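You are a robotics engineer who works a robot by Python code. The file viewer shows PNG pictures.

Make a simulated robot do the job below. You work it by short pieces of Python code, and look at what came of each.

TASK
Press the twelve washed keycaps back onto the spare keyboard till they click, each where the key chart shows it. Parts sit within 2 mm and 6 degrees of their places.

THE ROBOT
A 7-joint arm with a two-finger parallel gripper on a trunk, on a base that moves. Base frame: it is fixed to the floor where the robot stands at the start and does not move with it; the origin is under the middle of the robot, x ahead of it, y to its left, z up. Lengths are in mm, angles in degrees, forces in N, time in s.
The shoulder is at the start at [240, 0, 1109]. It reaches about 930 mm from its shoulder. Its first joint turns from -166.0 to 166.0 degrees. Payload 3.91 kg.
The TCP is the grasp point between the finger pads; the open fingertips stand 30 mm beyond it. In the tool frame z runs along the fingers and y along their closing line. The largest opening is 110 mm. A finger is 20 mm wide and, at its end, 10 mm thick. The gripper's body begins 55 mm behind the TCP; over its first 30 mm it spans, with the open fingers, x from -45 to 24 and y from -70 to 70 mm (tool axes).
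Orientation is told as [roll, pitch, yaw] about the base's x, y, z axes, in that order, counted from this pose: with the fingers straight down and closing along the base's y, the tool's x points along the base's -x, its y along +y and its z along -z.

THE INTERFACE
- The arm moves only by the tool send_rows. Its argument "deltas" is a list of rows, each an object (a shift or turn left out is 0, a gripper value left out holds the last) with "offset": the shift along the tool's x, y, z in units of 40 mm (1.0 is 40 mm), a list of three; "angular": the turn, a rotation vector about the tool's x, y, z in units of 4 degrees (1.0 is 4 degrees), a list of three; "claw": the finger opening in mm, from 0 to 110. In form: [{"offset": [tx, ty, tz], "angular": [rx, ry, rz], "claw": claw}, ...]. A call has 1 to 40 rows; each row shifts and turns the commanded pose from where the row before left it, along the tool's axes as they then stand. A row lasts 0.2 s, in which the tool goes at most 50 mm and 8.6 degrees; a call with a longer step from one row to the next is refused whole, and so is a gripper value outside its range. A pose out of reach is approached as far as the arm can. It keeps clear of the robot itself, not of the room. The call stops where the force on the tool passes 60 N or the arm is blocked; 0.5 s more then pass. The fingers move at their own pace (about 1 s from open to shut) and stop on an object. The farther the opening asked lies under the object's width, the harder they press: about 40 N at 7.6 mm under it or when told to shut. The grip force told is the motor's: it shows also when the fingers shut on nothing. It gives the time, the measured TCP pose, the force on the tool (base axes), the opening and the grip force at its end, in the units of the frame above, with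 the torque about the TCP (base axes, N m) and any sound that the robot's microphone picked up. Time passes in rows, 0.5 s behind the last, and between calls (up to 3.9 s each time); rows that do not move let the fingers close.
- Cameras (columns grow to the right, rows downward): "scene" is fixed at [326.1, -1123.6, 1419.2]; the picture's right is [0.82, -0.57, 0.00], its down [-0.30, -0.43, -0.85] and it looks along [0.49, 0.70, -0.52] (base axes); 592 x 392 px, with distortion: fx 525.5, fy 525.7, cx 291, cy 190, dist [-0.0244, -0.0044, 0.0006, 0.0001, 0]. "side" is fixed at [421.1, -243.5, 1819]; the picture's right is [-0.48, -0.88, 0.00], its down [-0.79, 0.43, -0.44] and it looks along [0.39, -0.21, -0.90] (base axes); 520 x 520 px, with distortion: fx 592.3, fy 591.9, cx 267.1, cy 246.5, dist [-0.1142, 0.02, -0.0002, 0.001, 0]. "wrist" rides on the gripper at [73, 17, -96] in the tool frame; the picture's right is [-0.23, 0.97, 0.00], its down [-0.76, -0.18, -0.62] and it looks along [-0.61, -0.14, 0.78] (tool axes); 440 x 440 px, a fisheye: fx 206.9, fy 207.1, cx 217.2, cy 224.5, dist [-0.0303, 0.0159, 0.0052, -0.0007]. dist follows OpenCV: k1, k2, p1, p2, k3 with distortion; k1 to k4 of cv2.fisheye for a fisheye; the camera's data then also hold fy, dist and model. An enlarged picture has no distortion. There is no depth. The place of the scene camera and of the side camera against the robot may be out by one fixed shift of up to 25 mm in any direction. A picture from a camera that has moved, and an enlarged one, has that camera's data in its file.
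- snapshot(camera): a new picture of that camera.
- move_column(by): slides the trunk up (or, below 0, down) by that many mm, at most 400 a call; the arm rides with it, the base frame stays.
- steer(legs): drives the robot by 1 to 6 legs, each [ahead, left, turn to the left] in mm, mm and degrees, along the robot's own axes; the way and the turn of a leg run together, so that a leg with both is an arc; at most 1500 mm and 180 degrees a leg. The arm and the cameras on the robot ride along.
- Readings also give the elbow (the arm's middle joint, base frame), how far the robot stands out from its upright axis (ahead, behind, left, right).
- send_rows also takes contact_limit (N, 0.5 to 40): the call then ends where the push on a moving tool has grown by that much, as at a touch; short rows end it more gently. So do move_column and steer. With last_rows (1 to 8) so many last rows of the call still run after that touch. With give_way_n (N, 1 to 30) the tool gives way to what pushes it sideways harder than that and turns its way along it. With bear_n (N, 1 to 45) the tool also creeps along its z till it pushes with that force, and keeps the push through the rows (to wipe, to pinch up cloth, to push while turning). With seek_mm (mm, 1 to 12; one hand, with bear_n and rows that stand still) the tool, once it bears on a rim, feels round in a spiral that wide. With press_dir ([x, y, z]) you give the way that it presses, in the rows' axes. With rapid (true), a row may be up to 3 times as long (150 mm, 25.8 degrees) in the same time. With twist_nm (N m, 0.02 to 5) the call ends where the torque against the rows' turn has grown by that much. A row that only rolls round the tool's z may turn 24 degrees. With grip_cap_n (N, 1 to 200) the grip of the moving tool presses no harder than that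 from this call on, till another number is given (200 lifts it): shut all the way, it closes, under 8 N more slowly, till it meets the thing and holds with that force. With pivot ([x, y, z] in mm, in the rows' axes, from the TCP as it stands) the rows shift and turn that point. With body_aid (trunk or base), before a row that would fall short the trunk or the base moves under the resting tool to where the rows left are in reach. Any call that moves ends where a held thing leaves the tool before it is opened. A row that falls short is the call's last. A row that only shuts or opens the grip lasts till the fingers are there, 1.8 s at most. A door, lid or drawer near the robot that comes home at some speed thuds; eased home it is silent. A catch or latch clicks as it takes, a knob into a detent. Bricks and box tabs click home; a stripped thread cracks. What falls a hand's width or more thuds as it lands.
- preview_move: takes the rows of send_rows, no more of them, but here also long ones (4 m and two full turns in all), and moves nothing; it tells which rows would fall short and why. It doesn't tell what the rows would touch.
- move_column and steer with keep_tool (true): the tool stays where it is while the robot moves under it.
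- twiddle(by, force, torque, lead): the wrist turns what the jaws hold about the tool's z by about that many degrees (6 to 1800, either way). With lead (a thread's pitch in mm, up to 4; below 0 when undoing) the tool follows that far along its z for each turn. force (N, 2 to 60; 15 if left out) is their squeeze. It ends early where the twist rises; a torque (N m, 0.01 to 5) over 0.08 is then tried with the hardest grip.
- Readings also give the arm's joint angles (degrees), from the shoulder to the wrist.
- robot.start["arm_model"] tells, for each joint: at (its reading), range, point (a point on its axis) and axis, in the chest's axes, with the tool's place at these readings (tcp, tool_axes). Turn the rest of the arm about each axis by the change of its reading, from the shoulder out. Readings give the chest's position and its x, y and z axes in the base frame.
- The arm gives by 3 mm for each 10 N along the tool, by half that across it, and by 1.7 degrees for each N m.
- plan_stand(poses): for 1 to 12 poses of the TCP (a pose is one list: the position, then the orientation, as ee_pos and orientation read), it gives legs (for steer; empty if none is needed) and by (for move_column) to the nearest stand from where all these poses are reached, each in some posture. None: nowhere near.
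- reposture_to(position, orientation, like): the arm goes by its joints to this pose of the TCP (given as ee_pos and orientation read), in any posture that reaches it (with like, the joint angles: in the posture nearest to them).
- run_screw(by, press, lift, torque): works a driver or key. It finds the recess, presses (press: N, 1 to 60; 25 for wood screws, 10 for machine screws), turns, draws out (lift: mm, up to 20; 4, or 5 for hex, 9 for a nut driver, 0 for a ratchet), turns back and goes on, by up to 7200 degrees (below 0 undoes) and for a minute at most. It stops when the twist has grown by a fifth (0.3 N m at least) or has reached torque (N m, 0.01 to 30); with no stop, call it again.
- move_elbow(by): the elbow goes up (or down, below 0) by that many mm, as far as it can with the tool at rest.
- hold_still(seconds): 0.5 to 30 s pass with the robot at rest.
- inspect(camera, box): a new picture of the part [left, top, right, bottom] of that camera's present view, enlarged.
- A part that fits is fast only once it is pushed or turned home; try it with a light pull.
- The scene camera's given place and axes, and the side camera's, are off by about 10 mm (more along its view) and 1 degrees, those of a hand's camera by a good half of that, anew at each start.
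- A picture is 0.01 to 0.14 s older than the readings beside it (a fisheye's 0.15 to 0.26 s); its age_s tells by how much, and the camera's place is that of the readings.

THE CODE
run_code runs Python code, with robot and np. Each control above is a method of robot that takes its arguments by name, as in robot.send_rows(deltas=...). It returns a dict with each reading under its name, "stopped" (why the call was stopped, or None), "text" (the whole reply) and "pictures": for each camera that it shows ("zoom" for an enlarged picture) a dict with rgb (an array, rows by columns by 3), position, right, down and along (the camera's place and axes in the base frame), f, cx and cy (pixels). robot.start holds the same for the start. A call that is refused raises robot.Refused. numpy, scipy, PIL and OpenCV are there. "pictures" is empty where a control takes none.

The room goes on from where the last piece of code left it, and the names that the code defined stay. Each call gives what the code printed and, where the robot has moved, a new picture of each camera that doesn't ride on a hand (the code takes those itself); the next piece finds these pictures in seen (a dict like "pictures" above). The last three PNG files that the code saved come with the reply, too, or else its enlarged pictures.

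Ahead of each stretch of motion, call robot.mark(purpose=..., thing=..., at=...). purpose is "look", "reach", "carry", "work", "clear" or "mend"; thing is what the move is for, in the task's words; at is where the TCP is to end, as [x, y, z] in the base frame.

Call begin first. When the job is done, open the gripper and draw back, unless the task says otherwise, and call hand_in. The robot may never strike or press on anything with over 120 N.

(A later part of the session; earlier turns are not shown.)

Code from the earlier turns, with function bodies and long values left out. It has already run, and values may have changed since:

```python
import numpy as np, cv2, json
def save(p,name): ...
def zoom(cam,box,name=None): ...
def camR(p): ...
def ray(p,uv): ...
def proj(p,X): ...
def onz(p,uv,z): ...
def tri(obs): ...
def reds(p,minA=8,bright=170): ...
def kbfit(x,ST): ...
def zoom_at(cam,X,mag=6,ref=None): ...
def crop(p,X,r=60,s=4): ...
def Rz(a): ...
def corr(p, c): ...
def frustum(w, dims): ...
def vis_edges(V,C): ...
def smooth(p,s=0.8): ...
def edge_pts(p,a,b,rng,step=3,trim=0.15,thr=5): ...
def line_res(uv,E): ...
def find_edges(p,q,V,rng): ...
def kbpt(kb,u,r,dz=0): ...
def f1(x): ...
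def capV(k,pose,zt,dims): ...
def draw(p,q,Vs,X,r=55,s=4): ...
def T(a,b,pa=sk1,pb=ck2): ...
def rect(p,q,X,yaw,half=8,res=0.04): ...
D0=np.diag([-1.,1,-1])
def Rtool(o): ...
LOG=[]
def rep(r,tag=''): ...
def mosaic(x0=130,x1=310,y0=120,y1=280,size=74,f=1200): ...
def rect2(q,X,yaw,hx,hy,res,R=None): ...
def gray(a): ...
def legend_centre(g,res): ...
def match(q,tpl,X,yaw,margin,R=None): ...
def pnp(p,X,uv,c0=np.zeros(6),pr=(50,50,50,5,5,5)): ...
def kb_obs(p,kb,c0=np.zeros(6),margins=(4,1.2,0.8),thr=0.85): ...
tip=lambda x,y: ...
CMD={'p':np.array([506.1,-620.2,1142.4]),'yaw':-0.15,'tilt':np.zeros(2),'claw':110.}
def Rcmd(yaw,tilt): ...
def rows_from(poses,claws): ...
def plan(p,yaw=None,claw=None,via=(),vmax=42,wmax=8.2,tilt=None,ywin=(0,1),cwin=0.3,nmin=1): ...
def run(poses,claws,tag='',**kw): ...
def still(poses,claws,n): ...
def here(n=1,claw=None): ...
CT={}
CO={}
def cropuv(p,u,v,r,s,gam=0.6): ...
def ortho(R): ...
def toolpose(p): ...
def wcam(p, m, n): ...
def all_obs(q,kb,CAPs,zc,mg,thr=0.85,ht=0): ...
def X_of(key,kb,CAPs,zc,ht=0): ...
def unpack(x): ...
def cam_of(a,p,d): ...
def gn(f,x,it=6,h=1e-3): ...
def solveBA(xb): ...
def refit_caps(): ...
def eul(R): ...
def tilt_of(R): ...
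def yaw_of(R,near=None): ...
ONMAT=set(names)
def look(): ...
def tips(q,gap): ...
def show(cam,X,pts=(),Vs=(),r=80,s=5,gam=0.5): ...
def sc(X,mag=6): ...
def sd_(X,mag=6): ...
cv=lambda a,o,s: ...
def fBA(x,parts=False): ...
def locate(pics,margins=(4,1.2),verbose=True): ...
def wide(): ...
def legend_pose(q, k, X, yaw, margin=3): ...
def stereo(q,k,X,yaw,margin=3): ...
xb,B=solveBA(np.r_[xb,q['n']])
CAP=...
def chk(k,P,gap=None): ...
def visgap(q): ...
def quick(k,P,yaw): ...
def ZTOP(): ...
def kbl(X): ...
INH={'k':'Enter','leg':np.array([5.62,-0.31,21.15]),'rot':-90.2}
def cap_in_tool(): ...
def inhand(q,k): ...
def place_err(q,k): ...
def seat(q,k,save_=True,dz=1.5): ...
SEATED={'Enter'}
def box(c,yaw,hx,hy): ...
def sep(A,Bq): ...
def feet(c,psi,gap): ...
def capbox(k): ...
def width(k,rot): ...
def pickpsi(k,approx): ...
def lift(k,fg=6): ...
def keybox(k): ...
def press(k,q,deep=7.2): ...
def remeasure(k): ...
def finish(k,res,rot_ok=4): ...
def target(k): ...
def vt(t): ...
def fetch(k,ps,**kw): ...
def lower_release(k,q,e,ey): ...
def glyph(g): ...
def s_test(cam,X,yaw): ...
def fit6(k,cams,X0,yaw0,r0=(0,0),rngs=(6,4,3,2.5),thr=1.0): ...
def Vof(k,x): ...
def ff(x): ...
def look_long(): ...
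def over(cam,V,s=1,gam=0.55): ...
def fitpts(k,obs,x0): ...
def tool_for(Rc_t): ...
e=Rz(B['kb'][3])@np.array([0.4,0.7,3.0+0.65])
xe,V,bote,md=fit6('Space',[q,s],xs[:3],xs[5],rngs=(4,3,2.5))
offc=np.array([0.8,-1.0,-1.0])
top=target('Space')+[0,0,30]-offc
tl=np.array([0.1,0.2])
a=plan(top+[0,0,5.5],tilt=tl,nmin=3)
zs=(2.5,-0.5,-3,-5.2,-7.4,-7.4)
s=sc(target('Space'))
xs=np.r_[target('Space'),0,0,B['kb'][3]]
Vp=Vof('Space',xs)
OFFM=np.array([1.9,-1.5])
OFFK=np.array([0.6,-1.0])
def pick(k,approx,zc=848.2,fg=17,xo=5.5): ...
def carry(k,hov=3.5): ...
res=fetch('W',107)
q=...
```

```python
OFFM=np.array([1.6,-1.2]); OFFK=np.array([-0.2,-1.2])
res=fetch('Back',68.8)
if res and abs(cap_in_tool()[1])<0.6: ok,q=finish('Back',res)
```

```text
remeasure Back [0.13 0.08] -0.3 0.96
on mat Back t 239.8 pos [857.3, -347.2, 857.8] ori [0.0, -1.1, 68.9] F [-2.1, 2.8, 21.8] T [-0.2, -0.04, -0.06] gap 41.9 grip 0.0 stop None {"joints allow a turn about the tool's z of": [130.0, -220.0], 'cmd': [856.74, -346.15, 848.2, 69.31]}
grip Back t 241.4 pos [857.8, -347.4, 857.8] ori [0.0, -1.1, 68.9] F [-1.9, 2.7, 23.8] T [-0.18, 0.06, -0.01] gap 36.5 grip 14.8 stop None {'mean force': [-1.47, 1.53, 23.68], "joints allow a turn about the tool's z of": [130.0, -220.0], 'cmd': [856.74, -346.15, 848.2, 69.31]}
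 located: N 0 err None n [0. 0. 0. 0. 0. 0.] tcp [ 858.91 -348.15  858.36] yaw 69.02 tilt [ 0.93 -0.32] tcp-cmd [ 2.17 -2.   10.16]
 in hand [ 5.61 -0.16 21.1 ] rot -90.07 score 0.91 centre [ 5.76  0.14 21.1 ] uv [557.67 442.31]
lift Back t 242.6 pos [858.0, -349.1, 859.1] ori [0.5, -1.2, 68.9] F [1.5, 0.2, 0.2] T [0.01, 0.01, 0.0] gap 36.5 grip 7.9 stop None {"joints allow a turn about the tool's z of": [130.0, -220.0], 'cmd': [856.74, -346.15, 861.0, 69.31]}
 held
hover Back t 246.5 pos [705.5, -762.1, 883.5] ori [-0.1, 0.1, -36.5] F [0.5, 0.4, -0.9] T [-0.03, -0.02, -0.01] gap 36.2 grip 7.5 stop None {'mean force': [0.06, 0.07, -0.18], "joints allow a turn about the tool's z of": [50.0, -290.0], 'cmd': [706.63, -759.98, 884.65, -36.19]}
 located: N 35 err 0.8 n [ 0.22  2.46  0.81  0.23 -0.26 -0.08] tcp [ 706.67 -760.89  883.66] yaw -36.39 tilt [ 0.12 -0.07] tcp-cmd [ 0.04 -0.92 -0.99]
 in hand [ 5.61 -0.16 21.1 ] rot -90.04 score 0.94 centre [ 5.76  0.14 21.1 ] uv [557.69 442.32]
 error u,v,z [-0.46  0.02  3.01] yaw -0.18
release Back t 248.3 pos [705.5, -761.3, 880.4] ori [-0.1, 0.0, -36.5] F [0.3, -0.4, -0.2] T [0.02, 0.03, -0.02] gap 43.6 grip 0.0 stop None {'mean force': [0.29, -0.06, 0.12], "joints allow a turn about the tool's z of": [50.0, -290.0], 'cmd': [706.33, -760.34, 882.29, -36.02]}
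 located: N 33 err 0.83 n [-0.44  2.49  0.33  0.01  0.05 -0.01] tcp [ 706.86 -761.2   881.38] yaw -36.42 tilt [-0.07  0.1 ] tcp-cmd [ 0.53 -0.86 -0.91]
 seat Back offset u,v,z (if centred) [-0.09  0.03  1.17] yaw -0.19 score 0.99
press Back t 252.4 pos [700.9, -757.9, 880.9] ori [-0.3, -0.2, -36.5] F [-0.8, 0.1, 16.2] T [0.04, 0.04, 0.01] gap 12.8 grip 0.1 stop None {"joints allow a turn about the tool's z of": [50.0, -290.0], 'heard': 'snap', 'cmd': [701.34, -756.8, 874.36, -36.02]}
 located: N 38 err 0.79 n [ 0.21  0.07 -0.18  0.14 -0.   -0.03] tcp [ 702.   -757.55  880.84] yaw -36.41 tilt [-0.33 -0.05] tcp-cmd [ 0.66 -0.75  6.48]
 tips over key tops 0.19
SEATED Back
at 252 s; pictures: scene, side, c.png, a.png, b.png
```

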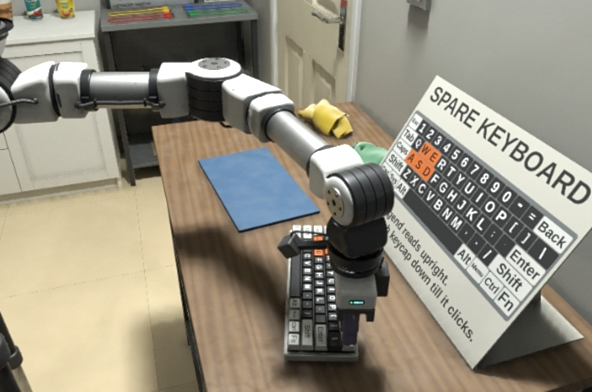

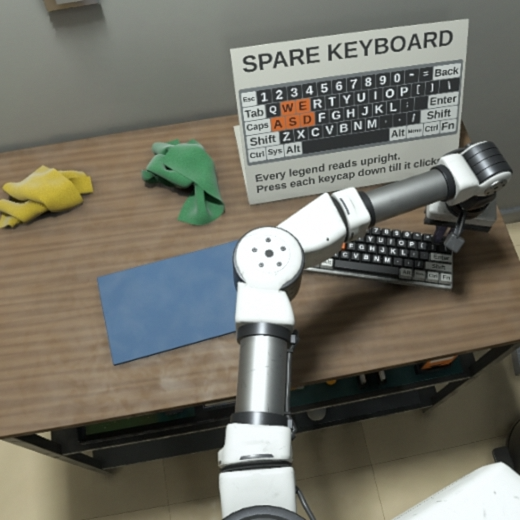

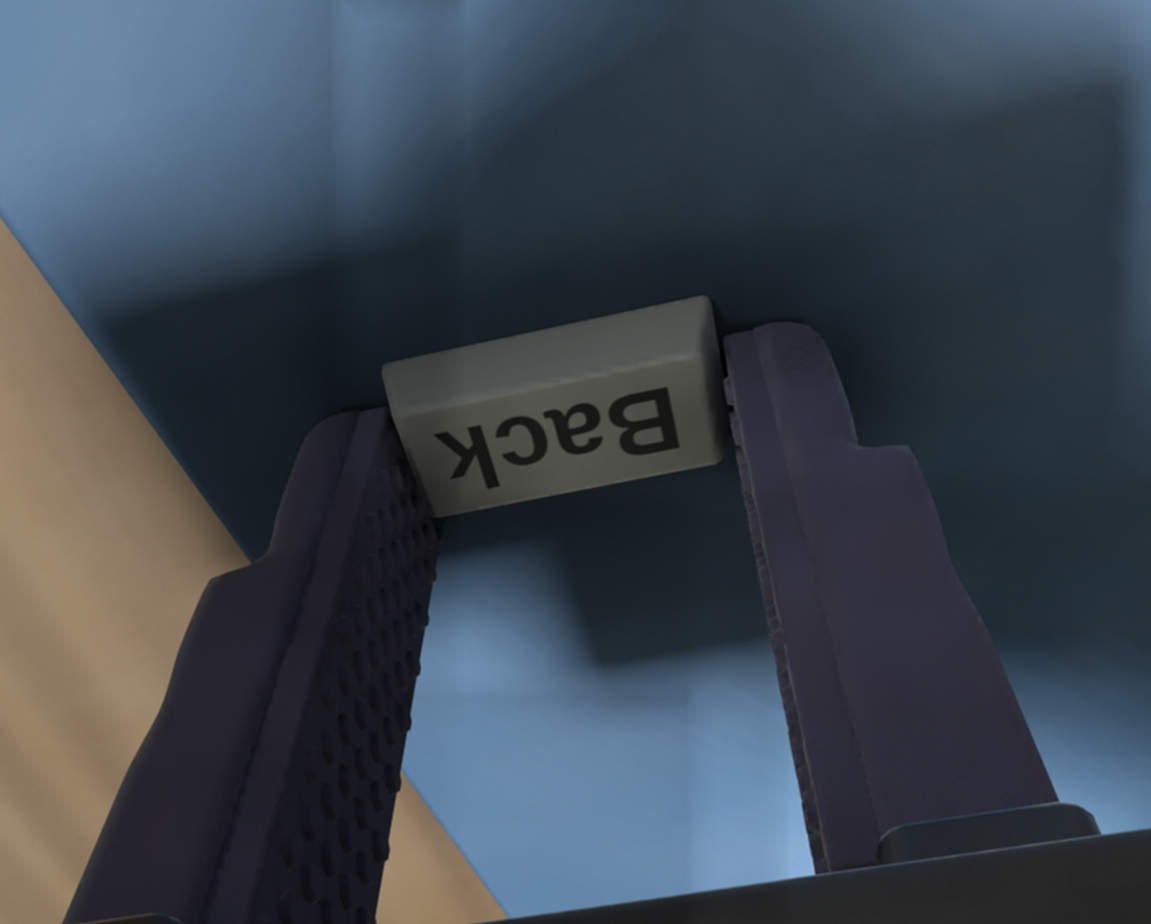

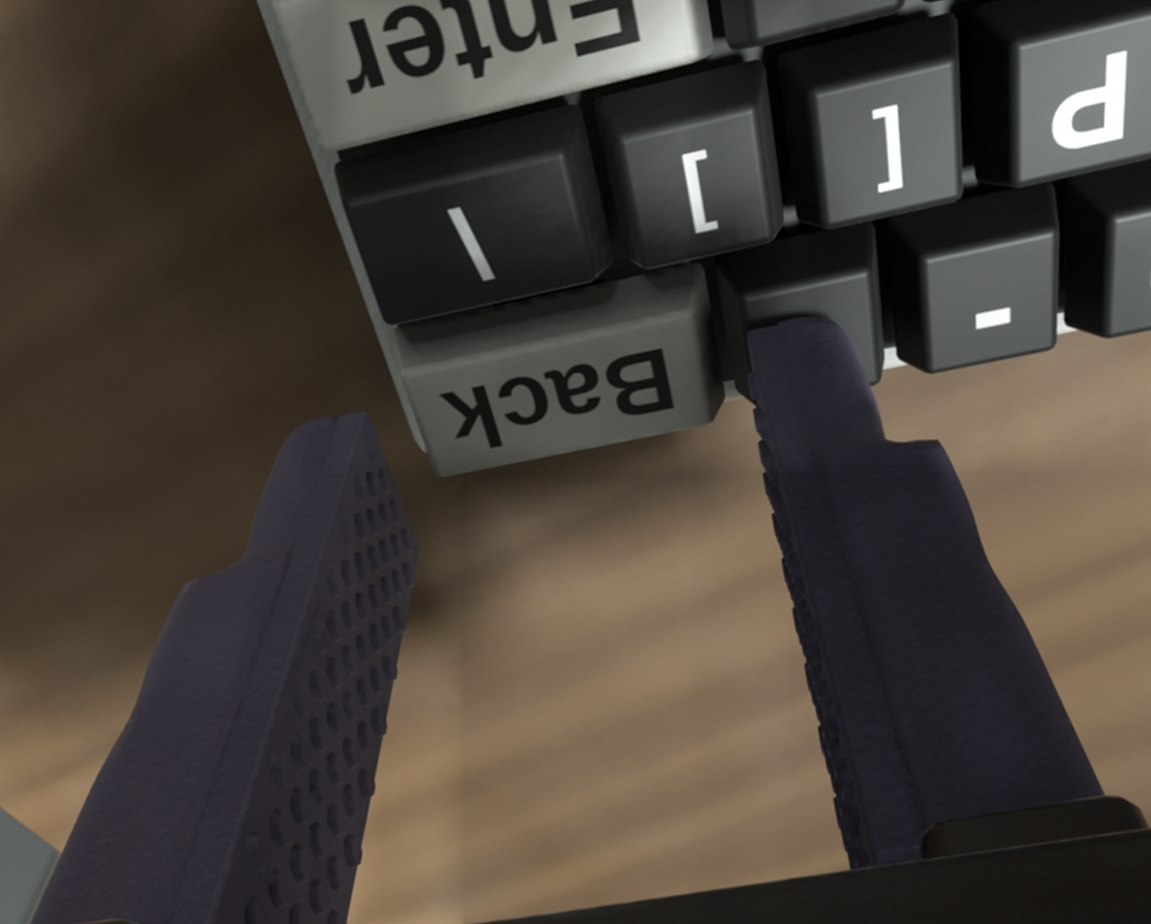

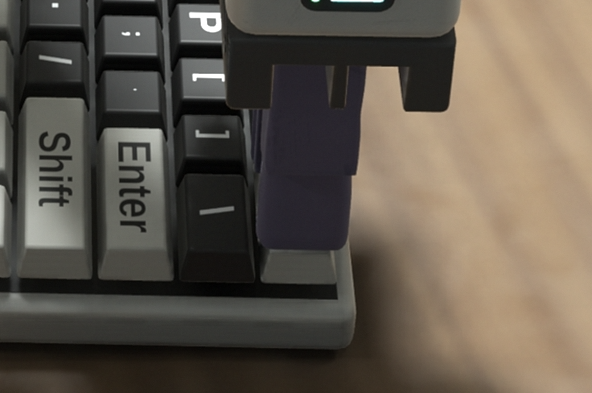

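```python
tgt=np.array([610,-560,1050.]); p0=CMD['p']
pl=still(*plan(tgt,claw=110,via=[p0+[0,0,110]],vmax=38,tilt=(0,0),cwin=0.25),2)
print(robot.preview_move(deltas=rows_from(*pl))['text'])
robot.mark(purpose='clear',thing='spare keyboard',at=tgt.tolist())
r=run(*pl,'clear',grip_cap_n=200)
pics=[mosaic(130,310,140,280)]; q=locate(pics)
for k in CT:
    T_=target(k)+Rz(B['kb'][3])@np.r_[CO[k],0]; s=sc(T_)
    a=legend_pose(q,k,T_,B['kb'][3]); b=legend_pose(s,k,T_,B['kb'][3])
    if a and b:
        P,e=tri([(q,a[3]),(s,b[3])]); print(k,'u,v,z',(P-T_)@Rz(B['kb'][3]),'yaw %.1f %.1f score %.2f %.2f'%(a[1]-B['kb'][3],b[1]-B['kb'][3],a[2],b[2]))
    else: print(k,a,b)
s=sc(target('Space')); xe,V,bote,md=fit6('Space',[q,s],target('Space'),B['kb'][3],rngs=(2.5,2)); print('Space',(xe[:3]-target('Space'))@Rz(B['kb'][3]),xe[3:]-[0,0,B['kb'][3]])
print('S upright/flipped',s_test(q,target('S'),B['kb'][3])[0])
print([(t,x['heard']) for t,x in LOG if 'heard' in x])
save(q['rgb'][::-1,::-1],'a.png'); zoom('scene',[250,215,400,370],'b.png')
```

```text
every row is in reach
clear t 255.0 pos [610.0, -560.9, 1048.8] ori [0.3, -0.2, -36.3] F [-0.1, -0.2, 0.5] T [-0.02, -0.03, 0.03] gap 110.0 grip 0.1 stop None {'mean force': [-0.32, 0.45, -0.21], "joints allow a turn about the tool's z of": [70.0, -280.0], 'cmd': [610.0, -560.0, 1050.0, -36.02]}
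 located: N 40 err 0.58 n [ 0.13  2.39 -0.63 -0.17  0.3  -0.01] tcp [ 609.79 -560.79 1049.15] yaw -36.30 tilt [-0.01  0.03] tcp-cmd [-0.21 -0.79 -0.85]
W u,v,z [-0.3  -0.04 -0.06] yaw -0.5 -0.5 score 0.99 0.99
D u,v,z [-0.09 -0.07 -0.08] yaw 0.5 0.5 score 0.99 0.99
S u,v,z [-0.23 -0.06 -0.1 ] yaw -0.3 -0.5 score 0.99 0.99
A u,v,z [-0.15  0.    0.03] yaw -1.1 -1.5 score 0.90 0.99
E u,v,z [-0.09 -0.05  0.  ] yaw -1.6 -1.6 score 0.99 0.99
Esc None (array([ 853.89, -550.38,  850.65]), np.float64(-124.57476935303218), np.float32(0.96975905), array([296.96, 195.14]))
Tab None (array([ 835.89, -542.84,  850.65]), np.float64(-126.28195661644365), np.float32(0.9770201), array([294.77, 193.94]))
Enter u,v,z [-0.16 -0.01  0.03] yaw -0.1 0.2 score 0.98 1.00
Caps None (array([ 819.03, -533.47,  850.65]), np.float64(-126.0758261210323), np.float32(0.9855469), array([294.69, 197.62]))
Back u,v,z [-0.19 -0.13 -0.01] yaw -0.3 -0.1 score 0.98 1.00
Shift None (array([ 800.81, -526.34,  850.65]), np.float64(-125.67924925452478), np.float32(0.98265356), array([294.85, 194.89]))
Space [-0.71  0.28 -0.67] [-3.35 -0.05  0.2 ]
S upright/flipped [0.945, 0.731]
[('press', 'snap'), ('press E', 'snap'), ('press Caps', 'snap'), ('press D', 'snap'), ('press A', 'snap'), ('press Esc', 'snap'), ('press Tab', 'snap'), ('press S', 'snap'), ('press Shift', 'snap'), ('press Space', 'snap'), ('press W', 'snap'), ('press Back', 'snap')]
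at 255 s; pictures: scene, side, a.png, b.png
```

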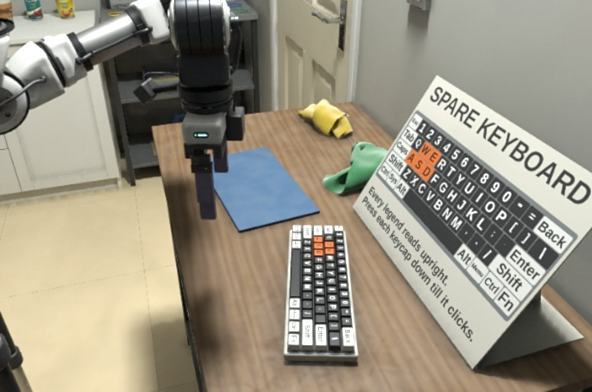

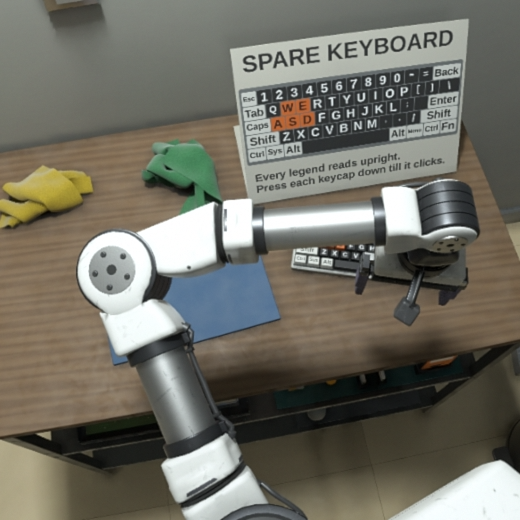

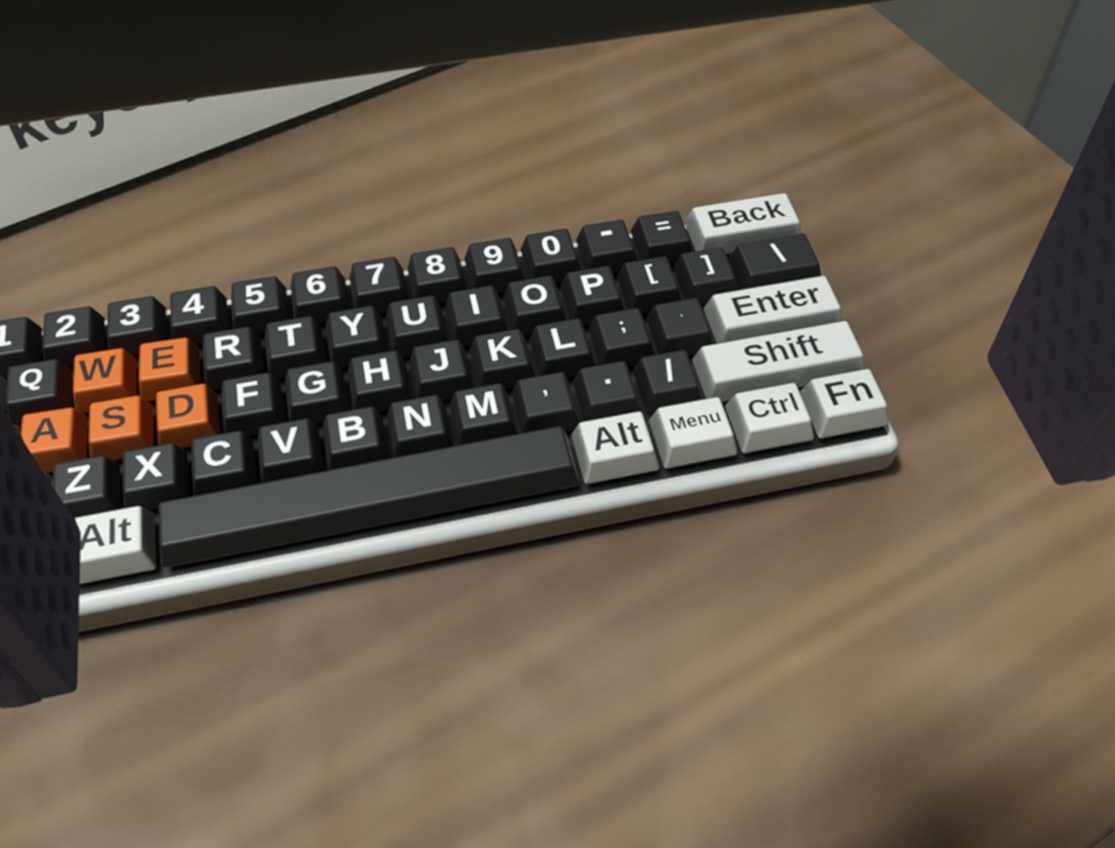

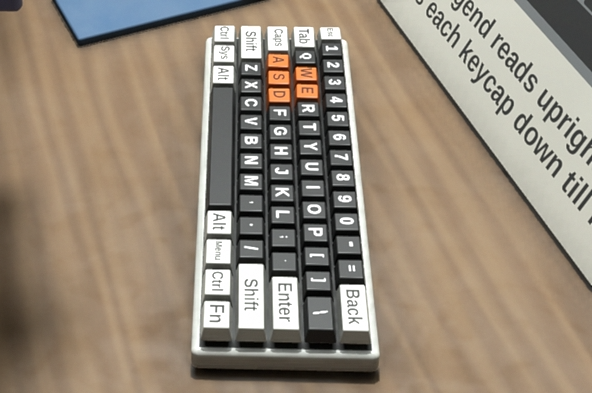

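```python
qa=vt(231.8); qb=vt(229.7)
for k in('Esc','Tab','Caps','Shift'):
    T_=target(k)+Rz(B['kb'][3])@np.r_[CO[k],0]; s=sc(T_); b=legend_pose(s,k,T_,B['kb'][3])
    for c in(qa,qb,sd_(T_)):
        a=legend_pose(c,k,T_,B['kb'][3],1.5)
        if a and a[2]>0.85:
            P,e=tri([(c,a[3]),(s,b[3])]); print(k,(P-T_)@Rz(B['kb'][3]),'yaw %.1f'%(b[1]-B['kb'][3])); break
    else: print(k,'scene only',(b[0]-T_)@Rz(B['kb'][3]),'yaw %.1f'%(b[1]-B['kb'][3]))
s=sc(target('Space')); Vp=Vof('Space',np.r_[target('Space'),0,0,B['kb'][3]])
save(np.hstack([show(s,Vp[[1,2]].mean(0),Vp,r=50,s=6),show(s,Vp[[0,3]].mean(0),Vp,r=50,s=6)]),'a.png')
```

```text
Esc [-0.15  0.01 -0.09] yaw 1.7
Tab [-0.2   0.04  0.01] yaw -0.0
Caps scene only [-0.09 -0.23  0.  ] yaw 0.2
Shift scene only [0.08 0.06 0.  ] yaw 0.6
at 255 s; pictures: a.png
```

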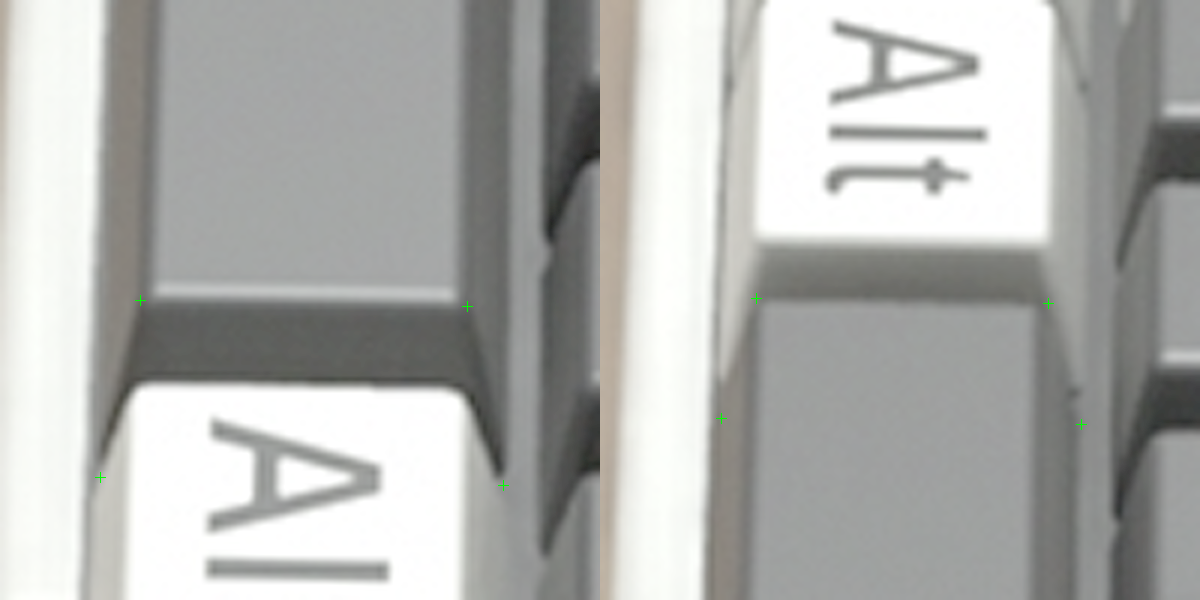

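Request:
hand_in()

```text
Handed in.
```

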